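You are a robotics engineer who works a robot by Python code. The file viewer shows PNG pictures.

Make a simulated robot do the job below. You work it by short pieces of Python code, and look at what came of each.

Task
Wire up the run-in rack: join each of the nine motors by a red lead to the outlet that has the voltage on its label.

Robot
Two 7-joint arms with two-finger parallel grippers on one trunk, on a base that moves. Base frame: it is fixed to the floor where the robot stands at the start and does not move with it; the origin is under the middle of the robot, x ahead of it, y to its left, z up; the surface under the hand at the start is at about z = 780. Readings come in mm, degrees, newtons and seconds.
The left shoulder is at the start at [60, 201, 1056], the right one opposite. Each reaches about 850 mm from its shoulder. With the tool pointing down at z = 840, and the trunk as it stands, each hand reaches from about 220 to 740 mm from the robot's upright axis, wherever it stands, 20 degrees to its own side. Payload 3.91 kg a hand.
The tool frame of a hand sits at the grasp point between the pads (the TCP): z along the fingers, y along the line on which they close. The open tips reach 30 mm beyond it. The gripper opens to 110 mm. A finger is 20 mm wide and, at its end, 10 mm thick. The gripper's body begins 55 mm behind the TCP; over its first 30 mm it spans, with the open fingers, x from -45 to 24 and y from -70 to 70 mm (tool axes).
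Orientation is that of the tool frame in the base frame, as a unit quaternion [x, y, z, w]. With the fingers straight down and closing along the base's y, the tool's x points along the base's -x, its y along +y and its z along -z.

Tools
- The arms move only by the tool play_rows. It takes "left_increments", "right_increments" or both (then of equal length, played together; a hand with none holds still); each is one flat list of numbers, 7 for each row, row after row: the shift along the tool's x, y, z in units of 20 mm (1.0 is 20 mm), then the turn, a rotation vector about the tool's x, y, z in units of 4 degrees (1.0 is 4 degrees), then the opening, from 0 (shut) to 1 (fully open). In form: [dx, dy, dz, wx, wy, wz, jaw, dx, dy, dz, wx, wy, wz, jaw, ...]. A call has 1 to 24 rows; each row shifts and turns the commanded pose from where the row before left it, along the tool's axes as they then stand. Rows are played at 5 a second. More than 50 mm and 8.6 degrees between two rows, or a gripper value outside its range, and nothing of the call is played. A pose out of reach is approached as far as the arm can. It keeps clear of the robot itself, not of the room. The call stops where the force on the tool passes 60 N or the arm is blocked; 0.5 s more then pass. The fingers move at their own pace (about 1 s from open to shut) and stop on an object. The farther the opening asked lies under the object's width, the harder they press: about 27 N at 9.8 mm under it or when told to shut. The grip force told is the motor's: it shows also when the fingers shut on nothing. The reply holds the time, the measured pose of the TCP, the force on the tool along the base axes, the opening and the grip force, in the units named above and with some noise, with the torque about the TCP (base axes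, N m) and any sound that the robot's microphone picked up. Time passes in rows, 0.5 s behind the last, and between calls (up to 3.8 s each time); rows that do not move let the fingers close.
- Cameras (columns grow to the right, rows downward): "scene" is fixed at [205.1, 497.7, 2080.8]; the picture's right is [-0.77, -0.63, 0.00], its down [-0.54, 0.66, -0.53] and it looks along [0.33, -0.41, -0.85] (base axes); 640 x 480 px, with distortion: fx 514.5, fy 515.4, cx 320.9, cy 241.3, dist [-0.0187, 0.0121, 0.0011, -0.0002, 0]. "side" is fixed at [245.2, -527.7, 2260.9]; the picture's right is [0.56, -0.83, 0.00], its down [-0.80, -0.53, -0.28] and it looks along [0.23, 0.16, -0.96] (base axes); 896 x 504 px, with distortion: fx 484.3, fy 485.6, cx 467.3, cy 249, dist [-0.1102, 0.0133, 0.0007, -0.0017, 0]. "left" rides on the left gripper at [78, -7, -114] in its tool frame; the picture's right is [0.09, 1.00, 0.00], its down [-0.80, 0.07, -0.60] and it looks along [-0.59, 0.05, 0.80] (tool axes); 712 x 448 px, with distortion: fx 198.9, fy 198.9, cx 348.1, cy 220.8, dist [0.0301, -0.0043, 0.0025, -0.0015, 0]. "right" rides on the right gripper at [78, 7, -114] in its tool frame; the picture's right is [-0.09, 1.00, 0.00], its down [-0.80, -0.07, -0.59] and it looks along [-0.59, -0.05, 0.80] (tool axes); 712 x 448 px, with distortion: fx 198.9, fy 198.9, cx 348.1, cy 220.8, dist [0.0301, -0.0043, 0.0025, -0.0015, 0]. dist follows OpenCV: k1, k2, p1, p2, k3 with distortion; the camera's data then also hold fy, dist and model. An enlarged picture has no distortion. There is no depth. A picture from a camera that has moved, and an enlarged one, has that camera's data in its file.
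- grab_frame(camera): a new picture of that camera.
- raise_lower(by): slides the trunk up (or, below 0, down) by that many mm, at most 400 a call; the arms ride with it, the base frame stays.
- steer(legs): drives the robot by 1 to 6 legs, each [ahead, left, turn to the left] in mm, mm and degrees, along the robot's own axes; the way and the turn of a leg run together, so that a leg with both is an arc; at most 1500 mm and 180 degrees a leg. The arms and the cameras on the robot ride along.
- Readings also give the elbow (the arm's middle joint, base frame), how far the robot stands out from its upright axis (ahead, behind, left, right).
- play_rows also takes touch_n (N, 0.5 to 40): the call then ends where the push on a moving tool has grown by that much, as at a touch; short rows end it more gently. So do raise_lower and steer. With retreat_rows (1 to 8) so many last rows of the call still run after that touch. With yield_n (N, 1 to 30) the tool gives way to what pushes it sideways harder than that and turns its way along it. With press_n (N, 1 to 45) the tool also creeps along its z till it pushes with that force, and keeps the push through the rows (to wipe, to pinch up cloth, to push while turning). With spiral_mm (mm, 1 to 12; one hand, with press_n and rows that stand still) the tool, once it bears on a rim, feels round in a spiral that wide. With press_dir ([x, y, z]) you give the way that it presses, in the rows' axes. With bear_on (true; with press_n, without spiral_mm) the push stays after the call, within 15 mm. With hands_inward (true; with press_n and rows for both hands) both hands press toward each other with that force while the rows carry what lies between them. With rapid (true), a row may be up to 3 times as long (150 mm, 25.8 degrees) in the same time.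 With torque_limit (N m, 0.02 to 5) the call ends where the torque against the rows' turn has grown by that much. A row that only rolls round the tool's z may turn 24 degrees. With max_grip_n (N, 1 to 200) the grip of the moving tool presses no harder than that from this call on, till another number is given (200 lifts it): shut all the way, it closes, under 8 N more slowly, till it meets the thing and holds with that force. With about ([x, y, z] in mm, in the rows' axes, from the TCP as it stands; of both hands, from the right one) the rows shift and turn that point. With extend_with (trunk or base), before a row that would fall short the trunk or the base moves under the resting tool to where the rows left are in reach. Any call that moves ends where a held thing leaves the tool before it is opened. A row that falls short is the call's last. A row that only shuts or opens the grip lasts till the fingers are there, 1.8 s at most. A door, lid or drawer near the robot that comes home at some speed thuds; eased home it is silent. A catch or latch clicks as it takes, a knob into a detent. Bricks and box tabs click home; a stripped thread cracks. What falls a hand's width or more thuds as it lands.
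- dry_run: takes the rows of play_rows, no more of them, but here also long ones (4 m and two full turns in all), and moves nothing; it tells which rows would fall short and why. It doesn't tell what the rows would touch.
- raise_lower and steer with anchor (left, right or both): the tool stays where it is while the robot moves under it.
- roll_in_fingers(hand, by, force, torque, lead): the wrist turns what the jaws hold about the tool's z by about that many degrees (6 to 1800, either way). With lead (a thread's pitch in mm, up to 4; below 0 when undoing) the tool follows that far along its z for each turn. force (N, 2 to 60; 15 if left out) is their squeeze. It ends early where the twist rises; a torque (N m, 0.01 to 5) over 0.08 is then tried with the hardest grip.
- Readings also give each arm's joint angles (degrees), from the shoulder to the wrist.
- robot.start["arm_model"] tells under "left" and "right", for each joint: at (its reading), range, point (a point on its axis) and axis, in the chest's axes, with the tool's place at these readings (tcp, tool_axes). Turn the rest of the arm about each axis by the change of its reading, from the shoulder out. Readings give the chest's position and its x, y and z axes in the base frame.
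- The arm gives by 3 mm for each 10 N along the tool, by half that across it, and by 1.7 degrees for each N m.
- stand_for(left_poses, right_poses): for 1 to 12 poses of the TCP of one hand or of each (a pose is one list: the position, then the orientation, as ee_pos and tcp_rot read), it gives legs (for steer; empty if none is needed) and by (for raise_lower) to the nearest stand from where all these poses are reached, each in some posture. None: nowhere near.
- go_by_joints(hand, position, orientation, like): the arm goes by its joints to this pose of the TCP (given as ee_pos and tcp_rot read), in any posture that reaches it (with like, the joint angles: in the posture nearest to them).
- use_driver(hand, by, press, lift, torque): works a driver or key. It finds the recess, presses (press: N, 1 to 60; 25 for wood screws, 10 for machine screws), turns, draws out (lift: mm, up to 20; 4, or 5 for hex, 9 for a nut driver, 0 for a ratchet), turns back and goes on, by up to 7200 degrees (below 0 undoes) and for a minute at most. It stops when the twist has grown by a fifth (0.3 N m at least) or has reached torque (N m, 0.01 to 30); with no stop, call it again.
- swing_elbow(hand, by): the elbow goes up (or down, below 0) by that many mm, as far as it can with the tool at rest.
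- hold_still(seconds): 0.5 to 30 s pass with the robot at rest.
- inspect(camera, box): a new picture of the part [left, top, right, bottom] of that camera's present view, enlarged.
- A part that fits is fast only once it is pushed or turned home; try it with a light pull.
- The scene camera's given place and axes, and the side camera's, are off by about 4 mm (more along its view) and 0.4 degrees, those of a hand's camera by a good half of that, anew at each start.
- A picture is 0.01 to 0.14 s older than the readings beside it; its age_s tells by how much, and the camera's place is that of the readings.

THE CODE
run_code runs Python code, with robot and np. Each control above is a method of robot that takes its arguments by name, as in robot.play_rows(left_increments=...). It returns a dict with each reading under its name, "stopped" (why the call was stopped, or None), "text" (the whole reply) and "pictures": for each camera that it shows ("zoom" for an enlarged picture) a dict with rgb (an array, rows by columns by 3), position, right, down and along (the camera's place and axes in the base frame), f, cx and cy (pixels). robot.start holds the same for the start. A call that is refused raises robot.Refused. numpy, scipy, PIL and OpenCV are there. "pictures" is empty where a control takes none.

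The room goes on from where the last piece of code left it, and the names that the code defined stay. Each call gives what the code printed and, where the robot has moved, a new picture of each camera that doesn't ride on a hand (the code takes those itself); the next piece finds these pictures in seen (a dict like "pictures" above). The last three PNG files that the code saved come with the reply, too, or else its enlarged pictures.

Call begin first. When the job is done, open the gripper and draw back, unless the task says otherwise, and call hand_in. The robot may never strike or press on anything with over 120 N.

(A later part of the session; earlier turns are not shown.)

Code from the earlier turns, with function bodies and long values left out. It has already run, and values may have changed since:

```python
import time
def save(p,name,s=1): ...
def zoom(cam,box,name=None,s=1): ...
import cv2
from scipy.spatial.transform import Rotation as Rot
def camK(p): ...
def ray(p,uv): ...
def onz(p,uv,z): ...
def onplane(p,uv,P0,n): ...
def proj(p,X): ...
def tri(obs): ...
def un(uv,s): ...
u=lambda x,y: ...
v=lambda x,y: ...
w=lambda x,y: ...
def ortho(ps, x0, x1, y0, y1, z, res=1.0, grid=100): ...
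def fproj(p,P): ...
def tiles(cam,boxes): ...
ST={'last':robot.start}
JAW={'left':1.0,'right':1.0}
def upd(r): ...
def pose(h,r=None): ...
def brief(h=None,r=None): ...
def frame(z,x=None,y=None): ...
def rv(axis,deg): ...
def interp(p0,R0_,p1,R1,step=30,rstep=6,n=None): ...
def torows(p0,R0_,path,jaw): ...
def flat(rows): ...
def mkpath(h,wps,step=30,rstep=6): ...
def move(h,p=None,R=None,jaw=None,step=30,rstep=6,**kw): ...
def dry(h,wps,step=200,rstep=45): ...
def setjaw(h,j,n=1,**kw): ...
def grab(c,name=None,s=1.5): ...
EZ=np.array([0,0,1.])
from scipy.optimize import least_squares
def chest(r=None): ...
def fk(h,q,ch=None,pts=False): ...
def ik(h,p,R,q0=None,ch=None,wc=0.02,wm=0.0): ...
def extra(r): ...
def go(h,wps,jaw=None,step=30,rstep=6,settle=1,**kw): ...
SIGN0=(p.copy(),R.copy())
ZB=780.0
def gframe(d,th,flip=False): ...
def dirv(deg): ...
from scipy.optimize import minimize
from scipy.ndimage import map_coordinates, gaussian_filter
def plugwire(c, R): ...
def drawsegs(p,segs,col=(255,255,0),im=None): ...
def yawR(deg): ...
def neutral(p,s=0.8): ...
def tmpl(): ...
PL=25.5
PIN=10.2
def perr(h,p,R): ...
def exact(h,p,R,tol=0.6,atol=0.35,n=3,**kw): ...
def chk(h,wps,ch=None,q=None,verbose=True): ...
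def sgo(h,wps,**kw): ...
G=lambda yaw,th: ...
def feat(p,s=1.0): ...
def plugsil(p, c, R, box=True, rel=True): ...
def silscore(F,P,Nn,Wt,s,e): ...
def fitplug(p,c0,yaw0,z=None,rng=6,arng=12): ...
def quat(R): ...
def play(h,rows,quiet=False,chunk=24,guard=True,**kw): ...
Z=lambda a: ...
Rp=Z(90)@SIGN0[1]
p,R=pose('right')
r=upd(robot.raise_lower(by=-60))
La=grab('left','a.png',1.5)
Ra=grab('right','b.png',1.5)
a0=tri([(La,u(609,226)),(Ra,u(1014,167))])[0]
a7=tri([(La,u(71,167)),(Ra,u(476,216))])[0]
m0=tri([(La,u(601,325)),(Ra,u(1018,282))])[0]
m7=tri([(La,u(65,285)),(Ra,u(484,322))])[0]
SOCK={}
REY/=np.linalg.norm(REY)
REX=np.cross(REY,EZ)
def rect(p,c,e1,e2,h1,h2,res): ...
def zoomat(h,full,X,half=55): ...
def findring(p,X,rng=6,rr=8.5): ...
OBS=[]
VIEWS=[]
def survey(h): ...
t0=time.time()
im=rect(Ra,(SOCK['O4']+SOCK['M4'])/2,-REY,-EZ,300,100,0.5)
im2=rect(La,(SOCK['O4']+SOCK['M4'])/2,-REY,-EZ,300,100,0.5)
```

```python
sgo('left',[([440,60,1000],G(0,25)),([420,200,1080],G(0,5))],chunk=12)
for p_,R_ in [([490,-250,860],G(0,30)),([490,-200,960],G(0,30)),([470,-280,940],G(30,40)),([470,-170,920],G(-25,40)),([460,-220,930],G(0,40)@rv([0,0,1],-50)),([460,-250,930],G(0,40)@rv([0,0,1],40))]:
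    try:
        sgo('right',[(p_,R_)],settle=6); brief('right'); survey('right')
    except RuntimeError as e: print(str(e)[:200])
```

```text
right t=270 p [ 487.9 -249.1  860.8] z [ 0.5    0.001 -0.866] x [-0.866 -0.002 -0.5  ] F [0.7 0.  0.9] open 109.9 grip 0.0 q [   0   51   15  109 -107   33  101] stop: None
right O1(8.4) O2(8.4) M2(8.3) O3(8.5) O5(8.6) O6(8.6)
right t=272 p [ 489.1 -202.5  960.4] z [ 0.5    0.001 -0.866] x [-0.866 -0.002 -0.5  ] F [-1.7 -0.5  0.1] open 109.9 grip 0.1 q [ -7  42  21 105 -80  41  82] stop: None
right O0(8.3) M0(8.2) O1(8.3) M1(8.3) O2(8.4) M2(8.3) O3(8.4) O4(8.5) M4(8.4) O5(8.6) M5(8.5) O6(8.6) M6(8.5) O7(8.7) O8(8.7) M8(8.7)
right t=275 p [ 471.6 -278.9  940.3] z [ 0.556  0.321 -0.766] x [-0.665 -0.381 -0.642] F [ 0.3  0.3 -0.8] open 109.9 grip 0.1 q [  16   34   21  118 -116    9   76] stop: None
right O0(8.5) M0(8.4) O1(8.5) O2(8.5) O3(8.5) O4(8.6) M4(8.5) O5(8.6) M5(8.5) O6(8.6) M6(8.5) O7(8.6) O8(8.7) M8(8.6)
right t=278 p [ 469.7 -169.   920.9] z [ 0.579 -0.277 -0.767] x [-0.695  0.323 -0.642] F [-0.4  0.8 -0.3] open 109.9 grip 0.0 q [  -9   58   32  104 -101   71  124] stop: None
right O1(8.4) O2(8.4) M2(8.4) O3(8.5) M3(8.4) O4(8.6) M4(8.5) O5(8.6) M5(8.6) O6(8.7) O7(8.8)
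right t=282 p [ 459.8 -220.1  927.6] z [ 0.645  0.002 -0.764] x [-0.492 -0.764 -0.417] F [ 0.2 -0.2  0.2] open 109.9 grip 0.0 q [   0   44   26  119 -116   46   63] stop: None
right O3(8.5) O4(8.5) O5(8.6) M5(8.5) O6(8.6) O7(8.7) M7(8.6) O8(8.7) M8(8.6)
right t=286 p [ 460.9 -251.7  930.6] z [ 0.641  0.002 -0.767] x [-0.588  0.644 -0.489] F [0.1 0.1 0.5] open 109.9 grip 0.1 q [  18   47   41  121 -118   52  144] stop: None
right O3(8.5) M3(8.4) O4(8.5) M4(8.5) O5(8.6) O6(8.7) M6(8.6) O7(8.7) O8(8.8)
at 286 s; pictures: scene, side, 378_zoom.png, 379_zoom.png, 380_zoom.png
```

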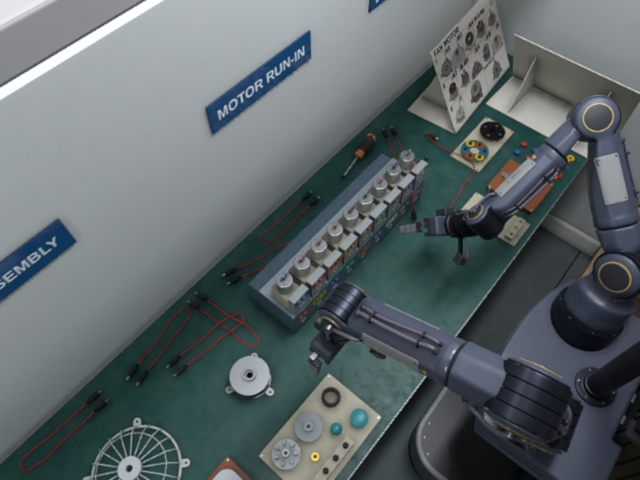

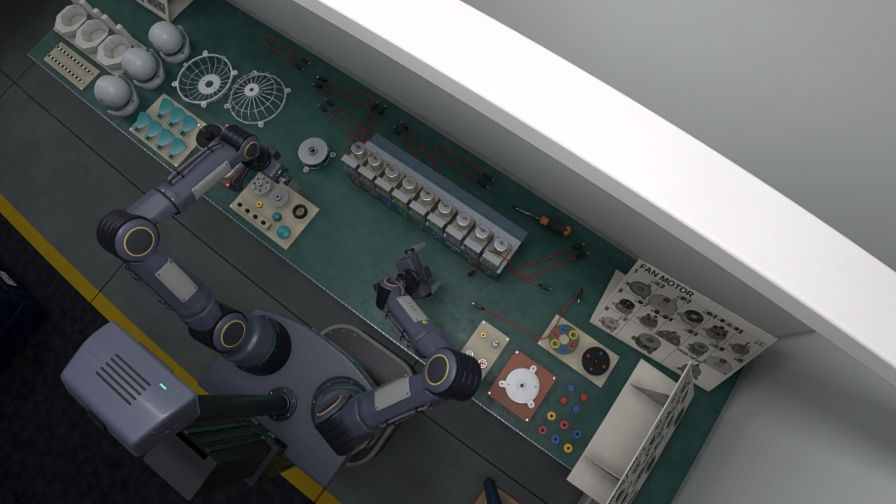

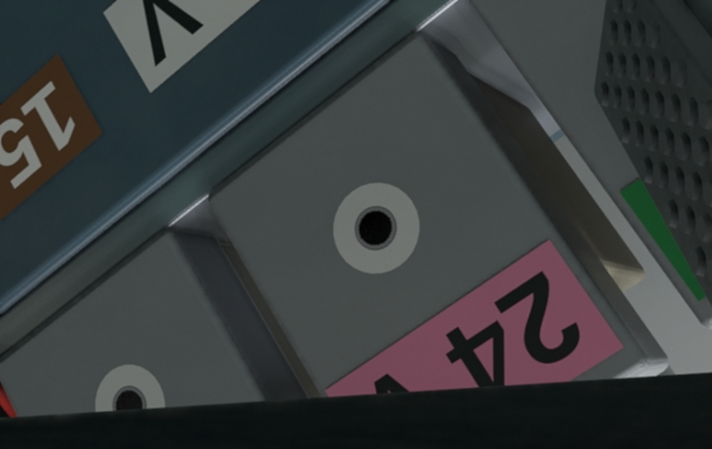

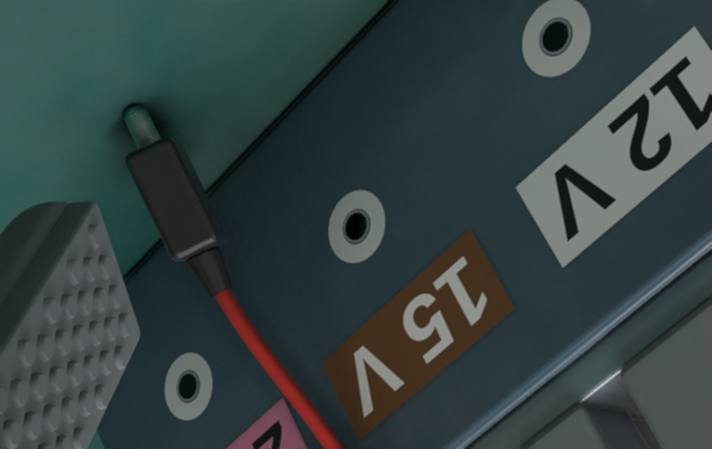

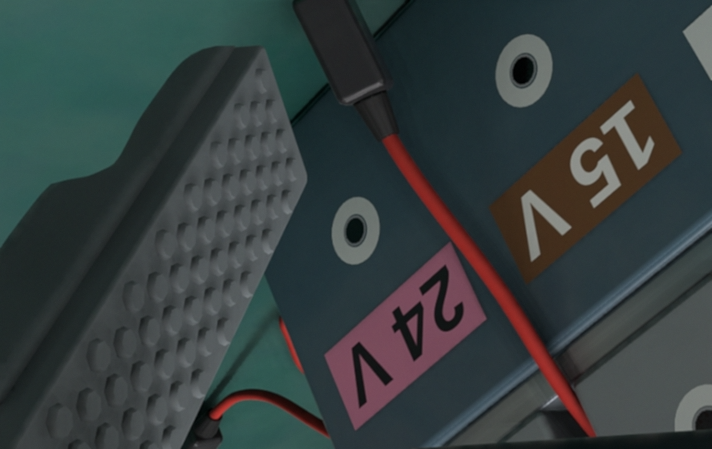

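```python
def nopic(): save(np.zeros((8,8,3),np.uint8),'n.png')
sgo('right',[([450,-330,1000],G(0,20)),([430,-450,1080],G(0,5))],chunk=12)
sgo('left',[([450,50,1020],G(0,20))])
for p_,R_ in [([490,-60,960],G(0,30)),([490,-20,860],G(0,30)),([470,0,940],G(-30,40)),([470,-100,920],G(25,40)),([460,-50,930],G(0,40)@rv([0,0,1],-50)),([460,-20,930],G(0,40)@rv([0,0,1],35))]:
    try:
        sgo('left',[(p_,R_)],settle=6); print(np.round(ST['last']['left_joint angles'])); survey('left')
    except RuntimeError as e: print(str(e)[:200])
nopic()
def ba(sp=1.0,sr=0.15,so=0.0006):
    nv=len(VIEWS); hs={'left':0,'right':1}
    pre=[]
    for vi,k,C,v_,rad in OBS:
        h,p,R,full=VIEWS[vi]; K,d,Rc,Cc=camK(full); pre.append((vi,hs[h],k[0]=='M',int(k[1]),Rc@v_))
    def socks(x,isM,i):
        a=np.radians(x[3]); ey=np.array([-np.sin(a),np.cos(a),0]); ex=np.array([np.cos(a),np.sin(a),0])
        return x[:3]-ey*x[4]*(i-4)+(EZ*x[5]+ex*x[6] if isM else 0)
    def f(x):
        res=[]; cams=[]
        for vi,(h,p,R,full) in enumerate(VIEWS):
            K,d,Rc,Cc=camK(full); e=x[7+6*hs[h]:13+6*hs[h]]; n=x[19+6*vi:25+6*vi]
            Rw=Rot.from_rotvec(np.radians(n[3:])).as_matrix()@Rc.T@Rot.from_rotvec(np.radians(e[3:])).as_matrix()
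            cams.append((Cc+Rc.T@e[:3]+n[:3],Rw))
        for vi,hi,isM,i,vc in pre:
            C,Rw=cams[vi]; d=Rw.T@(socks(x,isM,i)-C); d/=np.linalg.norm(d); res+=list((d-vc)/so)
        res+=list(x[7:19]/np.tile([2.5,2.5,2.5,.3,.3,.3],2))+list(x[19:]/np.tile([sp]*3+[sr]*3,nv))
        return np.array(res)
    x0=np.r_[574,-141,821,-1.2,63.3,94,0,np.zeros(12+6*nv)]
    s=least_squares(f,x0,loss='soft_l1',f_scale=2); x=s.x
    with np.printoptions(precision=2):
        print('rack',x[:7]); print('camL',x[7:13],'camR',x[13:19]); print('rms mrad',np.sqrt(np.mean(s.fun[:3*len(pre)]**2))*so*1000); print(x[19:].reshape(-1,6))
    return x,socks
bx,bs=ba()
```

```text
[-28.  38. -11. 107. -61.  23.  70.]
left O0(8.1) M0(8.1) O1(8.2) O2(8.3) M2(8.2) O3(8.3) M3(8.3) O4(8.4) O5(8.5) M5(8.4) O6(8.5) M6(8.5) O7(8.6) M7(8.6) O8(8.7) M8(8.6)
[-44.  61. -46. 110. -67. -11.  90.]
left O1(8.2) O2(8.3) O3(8.4) O5(8.5) O6(8.6) M6(8.5) O7(8.6)
[-46.  51. -62. 118. -72. -41.  58.]
left O0(8.2) M0(8.2) O1(8.2) O2(8.3) M2(8.3) O3(8.4) M3(8.4) O4(8.5) M4(8.4) O6(8.6) O7(8.7)
[-67.  66. -49. 106. -30.  16.  90.]
left O1(8.2) O2(8.2) O3(8.3) M3(8.2) O4(8.3) O5(8.4) M5(8.4) O6(8.4) M6(8.4)
[-60.  54. -52. 120. -21. -11.  98.]
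left O0(8.2) O1(8.2) O2(8.2) M2(8.2) O3(8.3) O4(8.3) M4(8.3) O5(8.4) M5(8.4)
[-66.  68. -70. 122. -57. -28.  56.]
left O0(8.2) M0(8.2) O1(8.3) O2(8.4) M2(8.3) O3(8.4) O4(8.5)
rack [ 575.33 -138.43  820.05   -1.45   64.01   95.02    0.05]
camL [ 1.84  1.3  -2.78  0.1   0.13 -0.29] camR [-0.45 -0.53  1.8   0.01 -0.02  0.01]
rms mrad 0.06177334126663906
[[-0.01 -0.15 -1.02  0.04  0.06  0.  ]
 [-0.23  0.27 -0.24 -0.05  0.04  0.02]
 [ 0.05 -0.15 -0.07 -0.    0.01  0.01]
 [-0.71 -0.69 -0.13  0.01  0.05  0.02]
 [-0.23  0.42  0.15 -0.02  0.   -0.04]
 [ 0.21 -0.07  0.27  0.03 -0.06 -0.02]
 [-0.12  0.15 -0.05 -0.01  0.01  0.08]
 [ 0.68 -0.56 -0.32  0.01 -0.   -0.08]
 [ 0.16  0.74 -0.2  -0.02 -0.    0.05]
 [ 0.57 -0.78  0.75  0.03 -0.07 -0.01]
 [-0.64  0.33 -0.91  0.06  0.05  0.01]
 [-0.11  0.18  1.11  0.02 -0.03  0.  ]
 [-0.25 -0.09  0.75 -0.03 -0.05  0.  ]
 [ 0.62  0.35 -0.04 -0.06  0.04  0.02]]
at 309 s; pictures: scene, side, n.png
```

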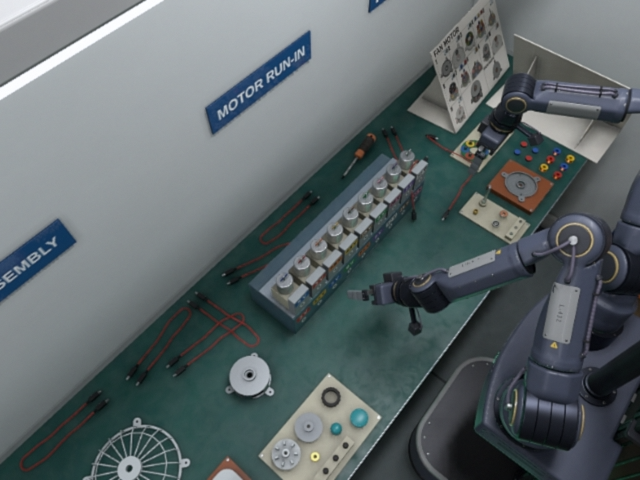

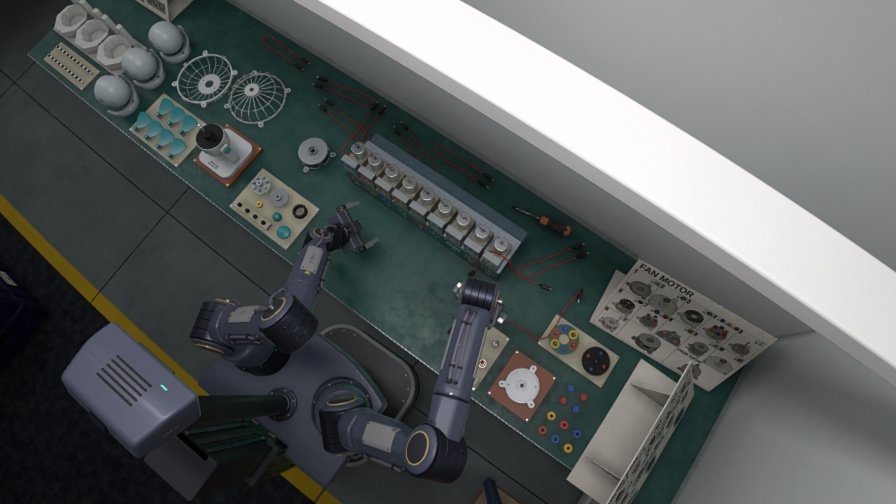

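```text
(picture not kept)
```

```python
CAMC={'left':bx[7:13].copy(),'right':bx[13:19].copy()}
for i in range(9): SOCK['O%d'%i]=bs(bx,False,i); SOCK['M%d'%i]=bs(bx,True,i)
RYAW=bx[3]; REX=dirv(RYAW); REY=dirv(RYAW+90)
def fixcam(p,c):
    if c in CAMC:
        K,d,Rc,Cc=camK(p); e=CAMC[c]; Rw=Rc.T@Rot.from_rotvec(np.radians(e[3:])).as_matrix()
        p=dict(p); p['position']=Cc+Rc.T@e[:3]; p['right'],p['down'],p['along']=Rw.T
    return p
def grab(c,name=None,s=1.2):
    p=fixcam(robot.grab_frame(camera=c)['pictures'][c],c)
    if name: save(p,name,s)
    return p
def zoom(cam,box,name=None,s=1):
    p=fixcam(robot.inspect(camera=cam,box=[int(b) for b in box])['pictures']['zoom'],cam)
    if name: save(p,name,s)
    return p
def rejoint(h,p,R,q0,zmin=None):
    p=np.array(p,float); q,e,m=ik(h,p,R,q0=q0,wm=0.3); qn=np.array(ST['last'][h+'_joint angles'])
    P=np.array([fk(h,qn+(q-qn)*t)[0] for t in np.linspace(0,1,9)])
    print('rejoint',np.round(q),'err %.1f'%e,'tool box',P.min(0),P.max(0))
    if e>1 or (zmin and P[:,2].min()<zmin): raise RuntimeError('no')
    for k in range(3):
        try:
            r=upd(robot.go_by_joints(hand=h,position=p.tolist(),orientation=quat(R),like=q.tolist())); print(extra(r)); return r
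        except robot.Refused as ex: print(ex); upd(robot.hold_still(seconds=0.5))
    raise RuntimeError('refused')
sgo('left',[([430,20,1050],G(0,15)),([400,120,1120],G(0,5))],guard=False); brief('left')
rejoint('left',[400,200,1120],G(0,5),[0,15,-10,90,-15,75,0],zmin=1050); brief('left')
r=upd(robot.steer(legs=[[-30,0,0]])); print(r['robot x, y, heading'])
TH=32
def tcpfor(c,yaw,th=None):
    R=G(yaw,TH if th is None else th); return np.array(c,float)+dirv(yaw)*1.0+EZ*0.5-30*R[:,2],R
sgo('right',[([520,-520,1000],G(-25,20)),(tcpfor([645,-570,870],-35))],jaw=0.3,settle=3); brief('right')
f_=grab('right','a.png'); zg=zoomat('right',f_,np.array([645,-570,786.]),60); save(zg,'b.png')
```

```text
left t=312 p [ 397.9  120.  1121.2] z [ 0.092  0.002 -0.996] x [-0.996  0.    -0.092] F [ 0.3  0.3 -0.3] open 110.0 grip 0.1 q [ -62   50 -103   96 -143  -79  139] stop: None
rejoint [ -0.  10. -10.  91. -18.  72.  -5.] err 0.0 tool box [ 396.5  119.2 1103.8] [ 593.6  291.2 1144.4]

left t=318 p [ 401.2  201.8 1118.9] z [ 0.086 -0.004 -0.996] x [-0.996 -0.    -0.086] F [ 1.  -0.2 -0.6] open 110.0 grip 0.0 q [ -2  10 -12  91 -18  72  -6] stop: None
[-67.3, -143.8, -0.4]
right t=322 p [ 633.3 -561.1  895.9] z [ 0.434 -0.306 -0.848] x [-0.695  0.486 -0.531] F [ 0.5  0.2 -0.3] open 32.7 grip 0.2 q [ 28  62  31  55 -79  48  56] stop: None
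at 322 s; pictures: scene, side, a.png, b.png
```

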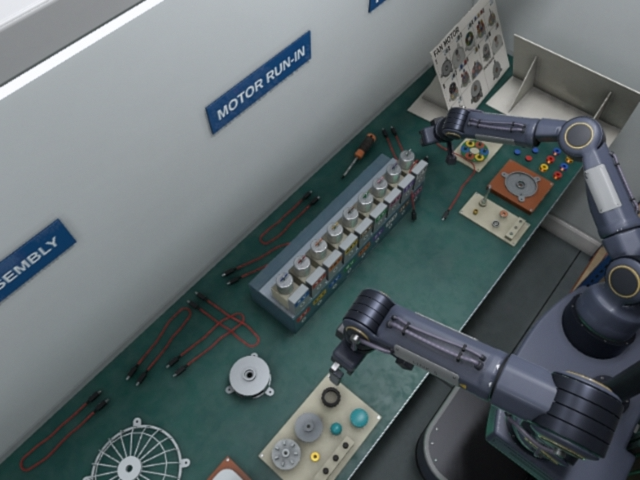

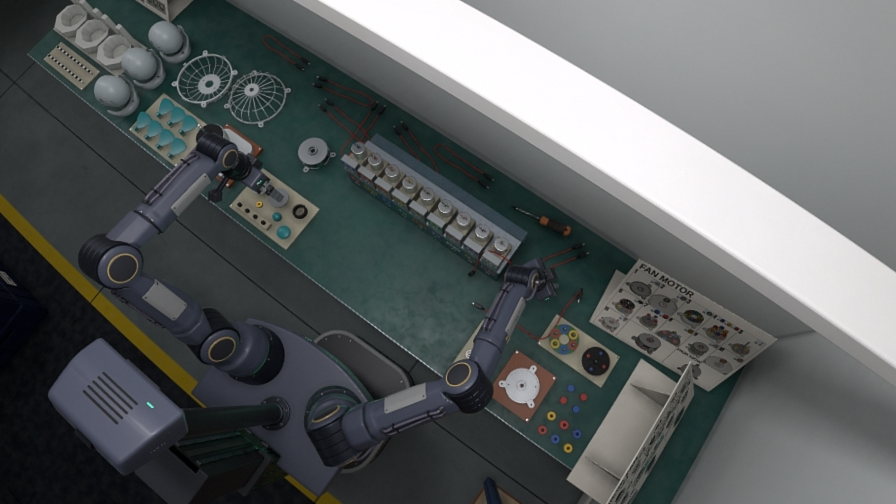

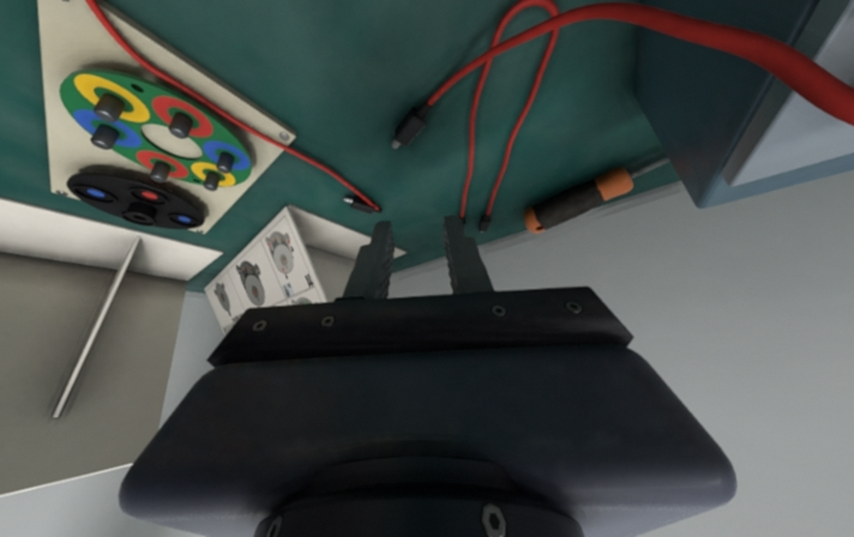

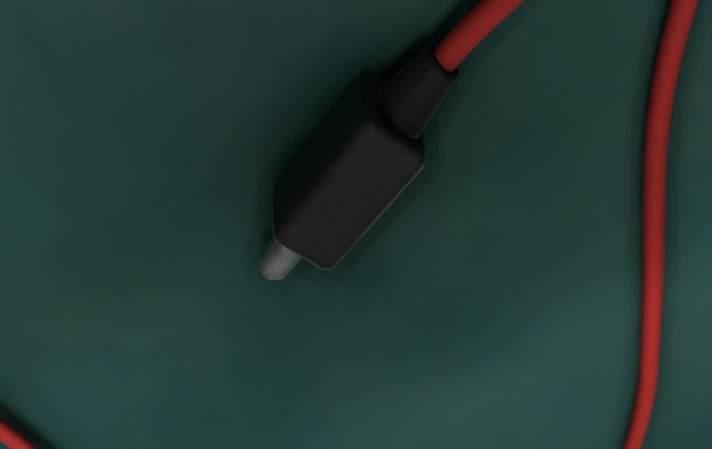

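```python
def plugR(yaw,pitch=0,roll=0): return rv([0,0,1],yaw)@rv([0,1,0],-pitch)@rv([1,0,0],roll)   # pitch>0: tip up
def fit6(ps,c0,yaw0,pitch0=0,roll0=0,onbench=False):
    Fs=[feat(p) for p in ps]
    def cz(x):
        R=plugR(*x[3:6])
        if not onbench: return x[:3],R
        lo=min((R@np.array(k))[2] for k in [(a,b,c_) for a in (-12.3,12.3) for b in (-5.6,5.6) for c_ in (-5.75,5.75)]+[(PL/2+PIN-1,0,-2)])
        return np.array([x[0],x[1],ZB-lo]),R
    def sc(x,e): return -np.mean([silscore(F,*plugsil(p,*cz(x)),e) for F,p in zip(Fs,ps)])
    x=np.r_[c0,yaw0,pitch0,roll0].astype(float)
    for e in (1.2,0.7,0.45,0.45):
        o=minimize(sc,x,args=(e,),method='Nelder-Mead',options=dict(initial_simplex=np.r_[[x],x+np.diag([1,1,1,3,4,6])*e],xatol=.05,fatol=1e-4,maxfev=900)); x=o.x
    return cz(x)[0],x[3:6],-o.fun
def guess(p,tip,rear):
    a=onz(p,tip,786);b=onz(p,rear,786);d=(a-b)/np.linalg.norm(a-b); return (a+b)/2,np.degrees(np.arctan2(d[1],d[0]))
c0,y0=guess(zg,(270,275),(447,60)); print(c0,y0)
c,yw,s=fitplug(zg,c0,y0); print(c,yw,s)
sgo('right',[tcpfor(c+[0,0,45],yw)],settle=3); brief('right')
f_=grab('right','a.png'); zh=zoomat('right',f_,c,60)
c6,an,s=fit6([zg,zh],c,yw); print(c6,an,s)
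save(np.c_[drawsegs(zg,plugwire(c6,plugR(*an)))[:,100:600].transpose(2,0,1),drawsegs(zh,plugwire(c6,plugR(*an)))[:,100:600].transpose(2,0,1)].transpose(1,2,0),'b.png')
```

```text
[ 638.  -565.1  786. ] -77.59000685786607
[ 637.6 -565.7  785.8] -77.12735188348255 0.7255158157773614
  > stops so far: 1, the hardest at 96 N | stopped in row 8 (right hand): the force on the tool passed its limit at 96 N (the readings are from after the stop); the commanded pose is now the measured one
right t=324 p [ 629.4 -560.6  875.4] z [ 0.299 -0.413 -0.86 ] x [-0.407  0.761 -0.506] F [-1.2 -2.3  0.8] open 32.7 grip 0.1 q [ 23  67  26  48 -78  57  80] stop: stopped in row 8 (right hand): the force on the tool passed its limit at 96 N (the readings are from after the stop); the commanded pose is now the measured one
[ 638.  -566.3  785.6] [-76.9  -1.4  -4.9] 0.6406611166024252
at 324 s; hardest force stop 96 N; pictures: scene, side, a.png, b.png
```

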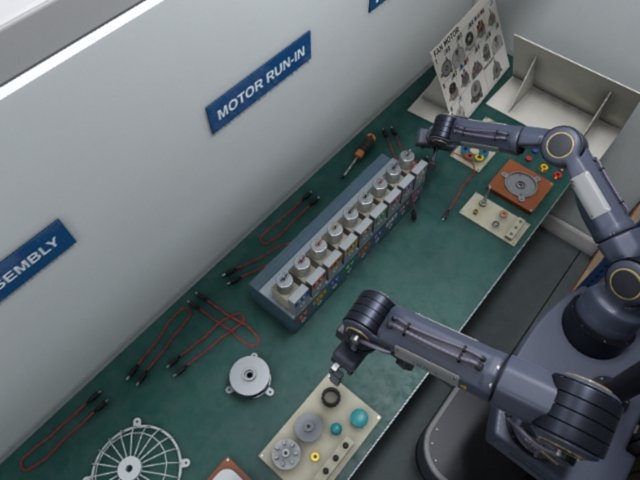

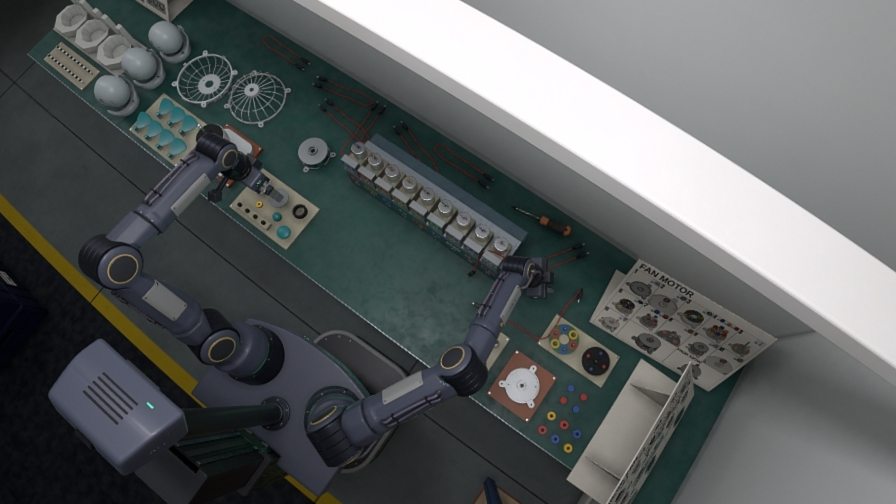

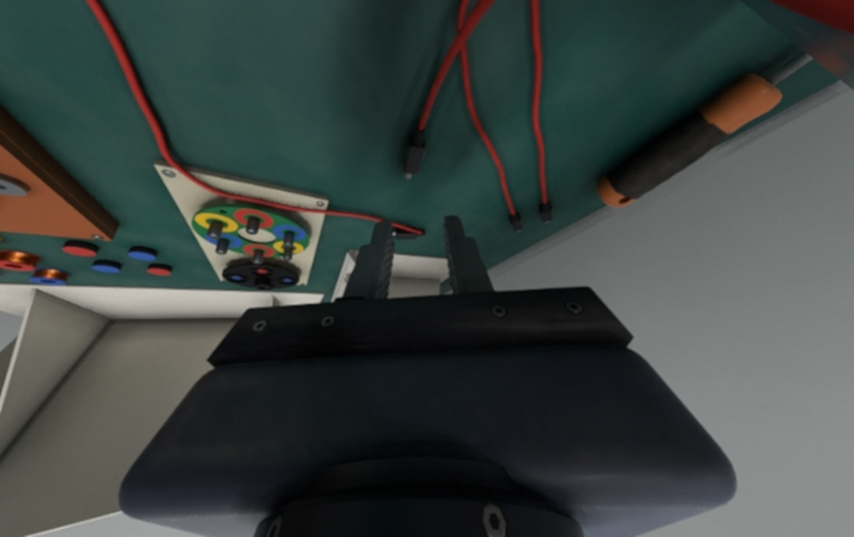

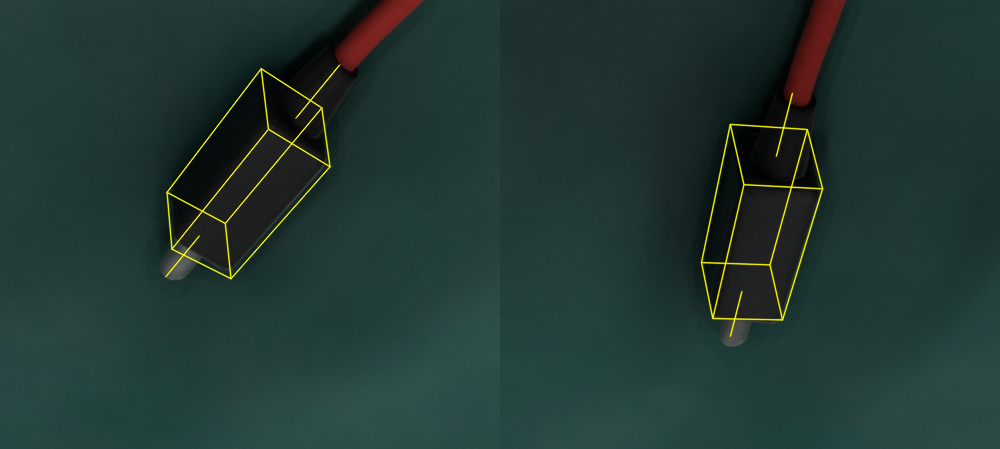

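```python
def boxpts(x0,x1,y0,y1,z0,z1,s=12):
    g=[np.linspace(a,b,max(2,int(np.ceil((b-a)/s))+1)) for a,b in ((x0,x1),(y0,y1),(z0,z1))]
    P=np.stack(np.meshgrid(*g,indexing='ij'),-1).reshape(-1,3)
    m=(P[:,0]==x0)|(P[:,0]==x1)|(P[:,1]==y0)|(P[:,1]==y1)|(P[:,2]==z0)|(P[:,2]==z1); return P[m]
def handparts(h,op):
    s=7 if h=='right' else -7; o=op/2
    ring=np.array([(46*np.cos(a),46*np.sin(a),z) for a in np.radians(np.arange(0,360,20)) for z in np.arange(-250,-130,15)])
    camc=np.array([88,s,-127.]); dirs=boxpts(-1,1,-1,1,-1,1,0.7); dirs/=np.linalg.norm(dirs,axis=1)[:,None]
    return {'finger':np.r_[boxpts(-10,10,o,o+10,5,30,7),boxpts(-10,10,-o-10,-o,5,30,7),boxpts(-12,12,o,o+18,-55,5),boxpts(-12,12,-o-18,-o,-55,5)],
      'body':np.r_[boxpts(-24,24,-70,70,-85,-55),boxpts(-29,29,-79,79,-135,-85),boxpts(-45,0,-26,26,-110,-55)],
      'wrist':ring,'camera':np.r_[camc+dirs*26,boxpts(30,85,-10,10,-175,-135)]}
RC=bx[:3].copy()
def rackf(P): return np.stack([(P-RC)@REX,(P-RC)@REY,P[:,2]],1)
def dbox(P,b):
    lo=np.array(b[0::2],float);hi=np.array(b[1::2],float); d=np.maximum(lo-P,P-hi)
    return np.where((d>0).any(1),np.linalg.norm(np.maximum(d,0),axis=1),d.max(1))
RB={'rack':(0,160,-290,290,700,886),'blocks':(0,26,-284,284,880,962),'motors':(24,86,-282,282,880,997),'bench':(-333,330,-1065,2000,700,780),'wall':(316,400,-2000,2500,0,2000)}
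WB={'fanmotor sign':(622,830,-1165,-725,780,1050),'parked sign':(185,605,-1130,-925,780,1050),'bearing plate':(250,446,-562,-455,780,812),'shaft':(398,414,-542,-526,780,872),'orange plate':(265,428,-740,-585,780,820),'coil plate':(472,588,-868,-634,780,812),'coils':(250,430,-885,-760,780,800),'screwdriver':(795,852,-545,-425,780,815),'fan motor':(535,655,235,360,780,845),'parts plate':(278,452,175,442,780,818),'fan stand':(300,510,468,635,780,1120),'guard1':(555,750,545,745,780,850),'guard2':(480,720,760,990,780,850),'blades':(285,470,690,970,780,820),'shelf':(-1000,-20,-1250,-815,0,2000),'sidewall':(-1000,1000,-1300,-1200,0,2500),'housings':(280,730,1010,1260,780,950)}
def clear(h,p,R,op):
    out=[]
    for nm,Pt in handparts(h,op).items():
        P=Pt@R.T+p; Pr=rackf(P)
        for k,b in RB.items(): out.append((dbox(Pr,b).min(),nm,k))
        for k,b in WB.items(): out.append((dbox(P,b).min(),nm,k))
    return out
def pathclear(h,wps,op=None,start=None,show=True):
    op=max(ST['last'][h+'_opening'],JAW[h]*110) if op is None else op
    p,R=start or pose(h); path=[]
    for p1,R1 in wps:
        p1=np.array(p1,float); path+=interp(p,R,p1,R1,20,5); p,R=p1,R1
    w={}
    for i,(p,R) in enumerate(path):
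        for d,nm,k in clear(h,p,R,op):
            if (nm,k) not in w or d<w[(nm,k)][0]: w[(nm,k)]=(d,i)
    L=sorted((d,nm,k,i) for (nm,k),(d,i) in w.items())
    if show: print('  clear:',', '.join('%s/%s %.0f@%d'%(nm,k,d,i) for d,nm,k,i in L[:3] if d<60),'of',len(path))
    return L
def sgo(h,wps,margin=12,fmargin=6,jaw=None,**kw):
    op=max(ST['last'][h+'_opening'],(JAW[h] if jaw is None else jaw)*110)
    L=pathclear(h,wps,op,show=False)
    bad=[(round(d),nm,k,i) for d,nm,k,i in L if d<(margin if nm!='finger' else (fmargin if k!='bench' else -1.5))]
    if bad: raise RuntimeError('too close %s'%bad[:4])
    t=dry(h,wps)
    if 'every row is in reach' not in t: raise RuntimeError(t)
    near=min(d for d,nm,k,i in L if not(nm=='finger' and k=='bench'))
    if near<35 and 'touch_n' not in kw:
        kw['touch_n']=10; kw['rstep']=min(kw.get('rstep',6),3)
    r=go(h,wps,jaw=jaw,**kw)
    if r['stopped']: brief(h); raise RuntimeError('stopped')
    return r
print(sorted(clear('right',*pose('right'),33))[:3])
p,R=pose('right')
pathclear('right',[(p+[-5,-35,20],R),(p+[-30,-50,90],G(-25,20))])
go('right',[(p+[-5,-35,20],R),(p+[-30,-50,90],G(-25,20))],touch_n=10,rstep=3); brief('right')
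OB2=len(OBS)
sgo('left',[([430,50,1030],G(0,25))],settle=5)
f_=grab('left','a.png')
for k in ('O0','O4','O7','O8','M8'):
    z_=zoomat('left',f_,SOCK[k]); Y,rad,cc,good=findring(z_,SOCK[k]); print(k,Y-SOCK[k],round(rad,2),round(cc,2),good)
zoom('side',[440,210,600,340],'b.png');
```

```text
[(np.float64(-5.7614211840637495), 'camera', 'blocks'), (np.float64(11.321725624693093), 'camera', 'motors'), (np.float64(20.95407809544514), 'body', 'motors')]
  clear: camera/blocks 3@0, camera/motors 19@0, body/motors 33@0 of 11
  > stops so far: 1, the hardest at 96 N
right t=330 p [ 598.7 -609.6  964.7] z [ 0.3   -0.163 -0.94 ] x [-0.845  0.413 -0.341] F [ 0.  -0.4  0.2] open 32.7 grip 0.0 q [ 34  58  41  45 -63  66  25] stop: None
  > stops so far: 1, the hardest at 96 N
O0 [0.  1.5 0.1] 8.55 0.93 1.0
O4 [0.  1.9 0.4] 8.55 0.92 1.0
O7 [0.1 2.1 0.5] 8.53 0.93 1.0
O8 [0.1 2.3 0.6] 8.52 0.91 1.0
M8 [0.1 2.3 0.4] 8.49 0.77 1.0
at 332 s; pictures: scene, side, a.png, b.png
```

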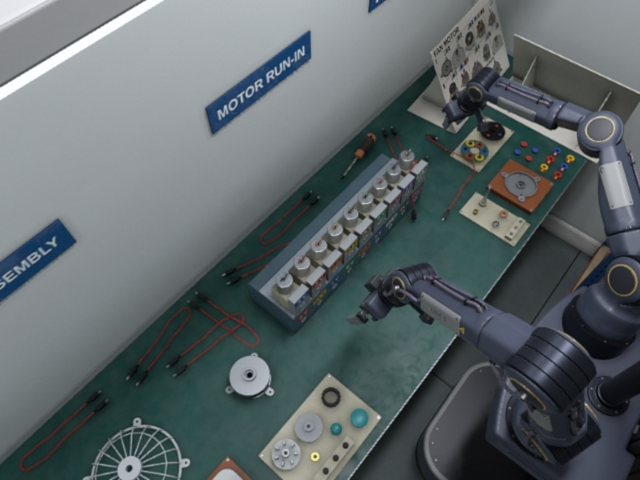

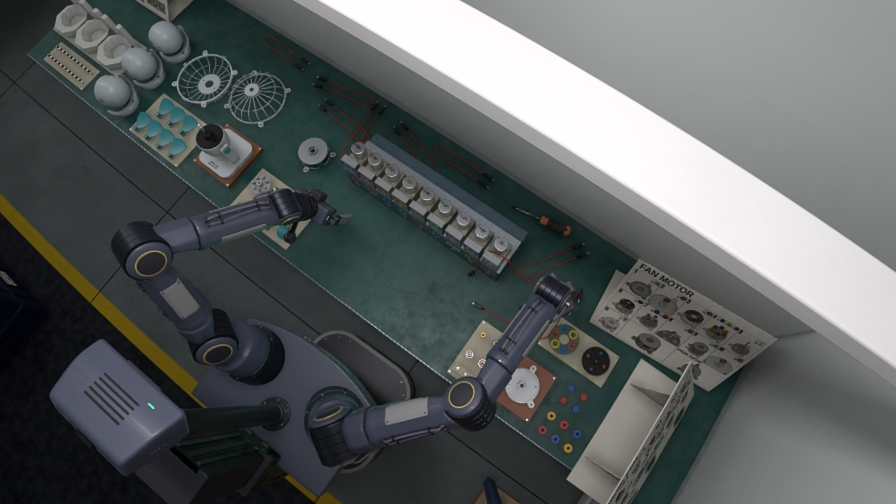

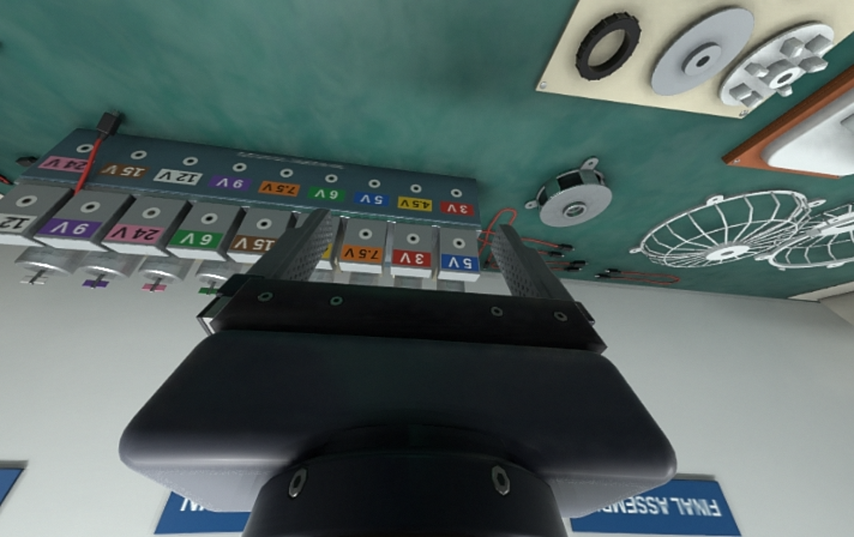

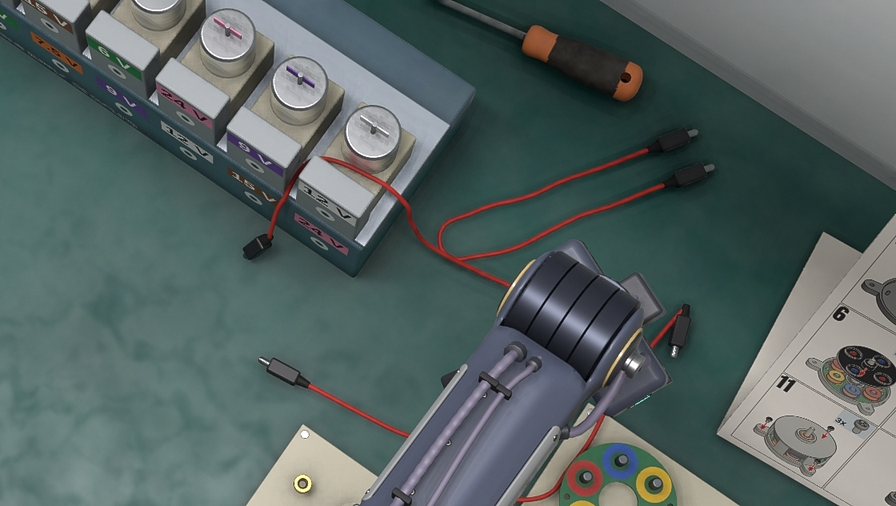

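```python
def extra(r):
    keep=[l for l in r['text'].split('\n') if not any(l.startswith(k) for k in ('time:','left_','right_','trunk travel','robot x','stands out','chest ','right joints allow','left joints allow','stops so far: 1, the hardest at 96'))]
    return ' | '.join(k for k in keep if k.strip())
c=np.array([638,-566,785.75])
for yw_ in (-30,-40,-45,-50,-55):
    L=[x for x in sorted(clear('right',*tcpfor(c,yw_),40)) if x[1:]!=('finger','bench')]; print(yw_,[(round(d),a,b) for d,a,b in L[:3]], ik('right',*tcpfor(c,yw_))[1:])
sgo('left',[([400,200,1120],G(0,5))])
```

```text
-30 [(19, 'body', 'blocks'), (20, 'body', 'rack'), (24, 'body', 'motors')] (np.float64(0.0011229584568425975), np.float64(48.9602146801422))
-40 [(13, 'body', 'motors'), (14, 'body', 'rack'), (15, 'body', 'blocks')] (np.float64(0.0033293789046100817), np.float64(47.60682612838991))
-45 [(10, 'body', 'motors'), (12, 'body', 'rack'), (17, 'camera', 'rack')] (np.float64(0.004480506430390908), np.float64(46.81257721493674))
-50 [(6, 'camera', 'rack'), (8, 'body', 'motors'), (8, 'camera', 'blocks')] (np.float64(0.005735075672165819), np.float64(45.87216726659125))
-55 [(-3, 'camera', 'rack'), (0, 'camera', 'blocks'), (5, 'wrist', 'blocks')] (np.float64(0.0016193836058558892), np.float64(44.10757944271666))
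at 334 s; pictures: scene, side
```

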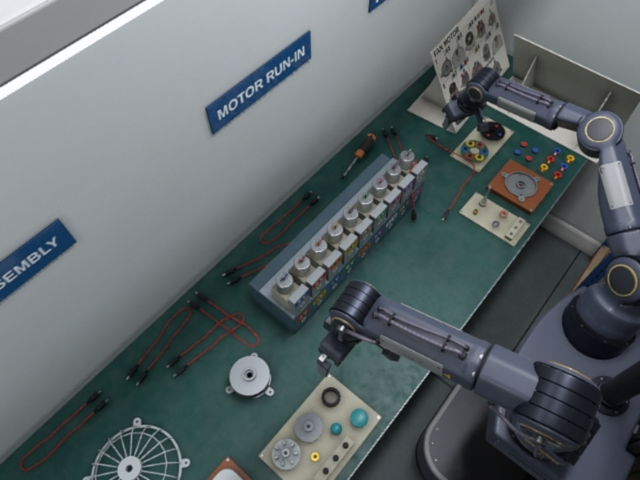

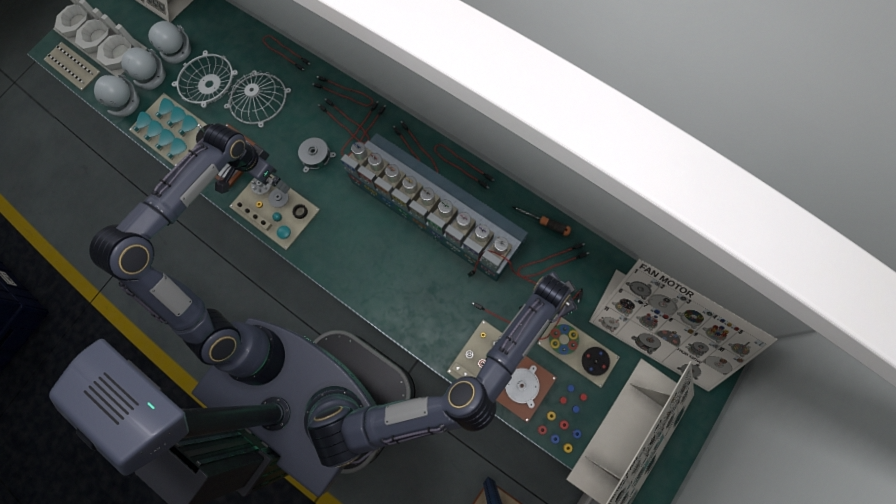

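```python
def vgrip(h,c,yaw,R=None,op=28):
    R=G(yaw,0) if R is None else R
    top=np.array([c[0],c[1],786.])-R[:,2]*(25.5)+[0,0,0]
    low=min((R@np.array([a,b,30.]))[2] for a in (-10,10) for b in (-op/2-8,op/2+8)); top[2]=781.5-low
    sgo(h,[(top+[0,0,30],R)],jaw=op/110,settle=3); exact(h,top+[0,0,22],R,tol=1.2,n=1,touch_n=8)
    r=move(h,top,R,touch_n=3,step=4); 
    setjaw(h,0.0); brief(h)
print([(round(d),a,b) for d,a,b in sorted(clear('right',np.array([638,-566,811.]),G(-77,0),28))[:3]])
sgo('right',[([638,-590,900],G(-60,0)),([638,-566,870],G(-77,0))],settle=3)
f_=grab('right'); zg=zoomat('right',f_,c,60); c,yw,s=fitplug(zg,c,-77); print(c,yw,s)
if s>0.5:
    vgrip('right',c,yw)
    sgo('right',[([635,-560,880],G(-70,0)),([615,-520,980],G(-45,10)),([590,-440,1080],G(-20,20)),([575,-385,1160],G(0,30))],step=14,chunk=12); brief('right')
    zoom('scene',[350,90,500,260],'a.png',1.2); grab('left','b.png')
```

```text
[(1, 'finger', 'bench'), (32, 'camera', 'motors'), (39, 'camera', 'blocks')]
Traceback (most recent call last):
  File "code48", line 9, in <module>
    sgo('right',[([638,-590,900],G(-60,0)),([638,-566,870],G(-77,0))],settle=3)
    ~~~^^^^^^^^^^^^^^^^^^^^^^^^^^^^^^^^^^^^^^^^^^^^^^^^^^^^^^^^^^^^^^^^^^^^^^^^
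  File "code46", line 45, in sgo
    if 'every row is in reach' not in t: raise RuntimeError(t)
                                         ^^^^^^^^^^^^^^^^^^^^^
RuntimeError: right hand would fall short: row 1, 2 (row 1: joint 4 at its end (1 is at the shoulder); short by 36.0 mm and 18.0 degrees; no clear posture reaches the last pose from here; it does with the base 100.0 mm ahead and 0.0 to the left; it does with the tool turned by [7.0, -29.0, 0.0] degrees about the base axes; with extend_with the robot looks for a place from which the rows are in reach)
at 334 s; pictures: scene, side
```

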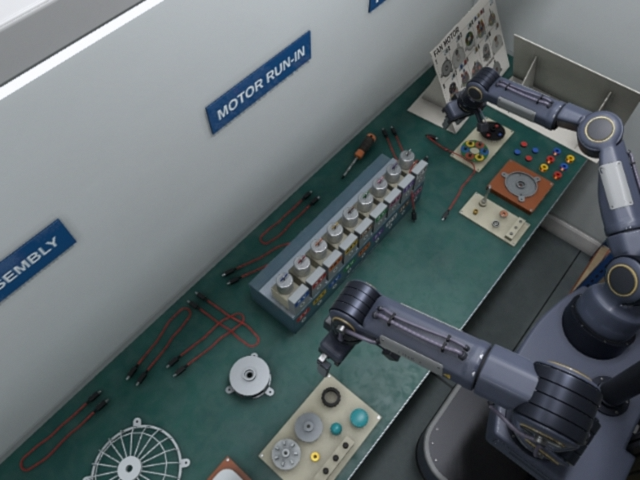

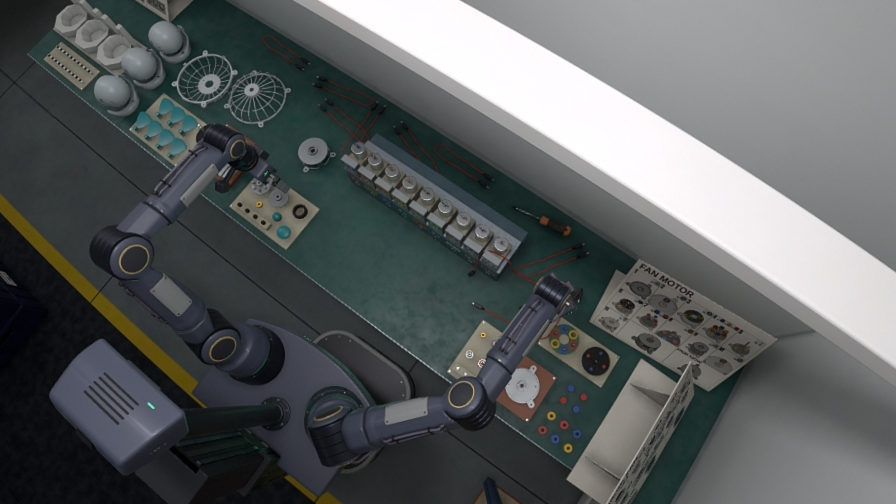

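```python
def base(): return np.array(ST['last']['robot x, y, heading'],float)
def drive(x=None,y=None,hd=0.0,margin=25,**kw):
    b=base(); d=np.array([(b[0] if x is None else x)-b[0],(b[1] if y is None else y)-b[1],0])
    for h in ('left','right'):
        if kw.get('anchor') in (h,'both'): continue
        p,R=pose(h); L=pathclear(h,[(p+d,R)],show=False)
        if L[0][0]<margin: raise RuntimeError('drive: %s %s'%(h,L[:2]))
    dl=rv([0,0,1],-b[2])@d
    r=upd(robot.steer(legs=[[float(dl[0]),float(dl[1]),float(hd-b[2]) if abs(hd-b[2])>1 else 0.]],**kw)); print('base',r['robot x, y, heading'],extra(r))
    if r['stopped']: raise RuntimeError(r['stopped'])
def trunk(z,margin=25,**kw):
    dz=z-ST['last']['chest position'][2]
    for h in ('left','right'):
        if kw.get('anchor') in (h,'both'): continue
        p,R=pose(h); L=pathclear(h,[(p+[0,0,dz],R)],show=False)
        if L[0][0]<margin: raise RuntimeError('trunk: %s %s'%(h,L[:2]))
    r=upd(robot.raise_lower(by=float(dz),**kw)); print('chest',r['chest position'],extra(r))
sgo('right',[([560,-570,980],G(-25,15))])
drive(x=15,y=-170)
sgo('right',[([638,-590,900],G(-60,0)),([638,-566,870],G(-77,0))],settle=3)
f_=grab('right'); zg=zoomat('right',f_,c,60); c,yw,s=fitplug(zg,c,-77); print(c,yw,s)
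if s>0.5:
    vgrip('right',c,yw)
    sgo('right',[([635,-560,880],G(-70,0)),([615,-520,980],G(-45,10)),([590,-440,1080],G(-20,20)),([575,-385,1160],G(0,30))],step=14,chunk=12); brief('right')
    zoom('scene',[350,90,500,260],'a.png',1.2); grab('left','b.png')
```

```text
base [12.8, -166.1, -0.4] 
[ 638.1 -565.3  785.8] -78.48176353176754 0.6748576331723677
right t=347 p [ 639.6 -565.2  811.6] z [ 0.002 -0.001 -1.   ] x [-0.196  0.981 -0.002] F [0.5 1.  0. ] open 10.8 grip 26.9 q [ 30  71  32  45 -54  69  79] stop: None
right t=365 p [ 572.2 -387.5 1161. ] z [ 0.504  0.002 -0.864] x [-0.864  0.001 -0.504] F [-0.6  0.2 -0.2] open 10.8 grip 26.9 q [ 28  25  56  86 -55  64  34] stop: None
at 365 s; pictures: scene, side, a.png, b.png
```

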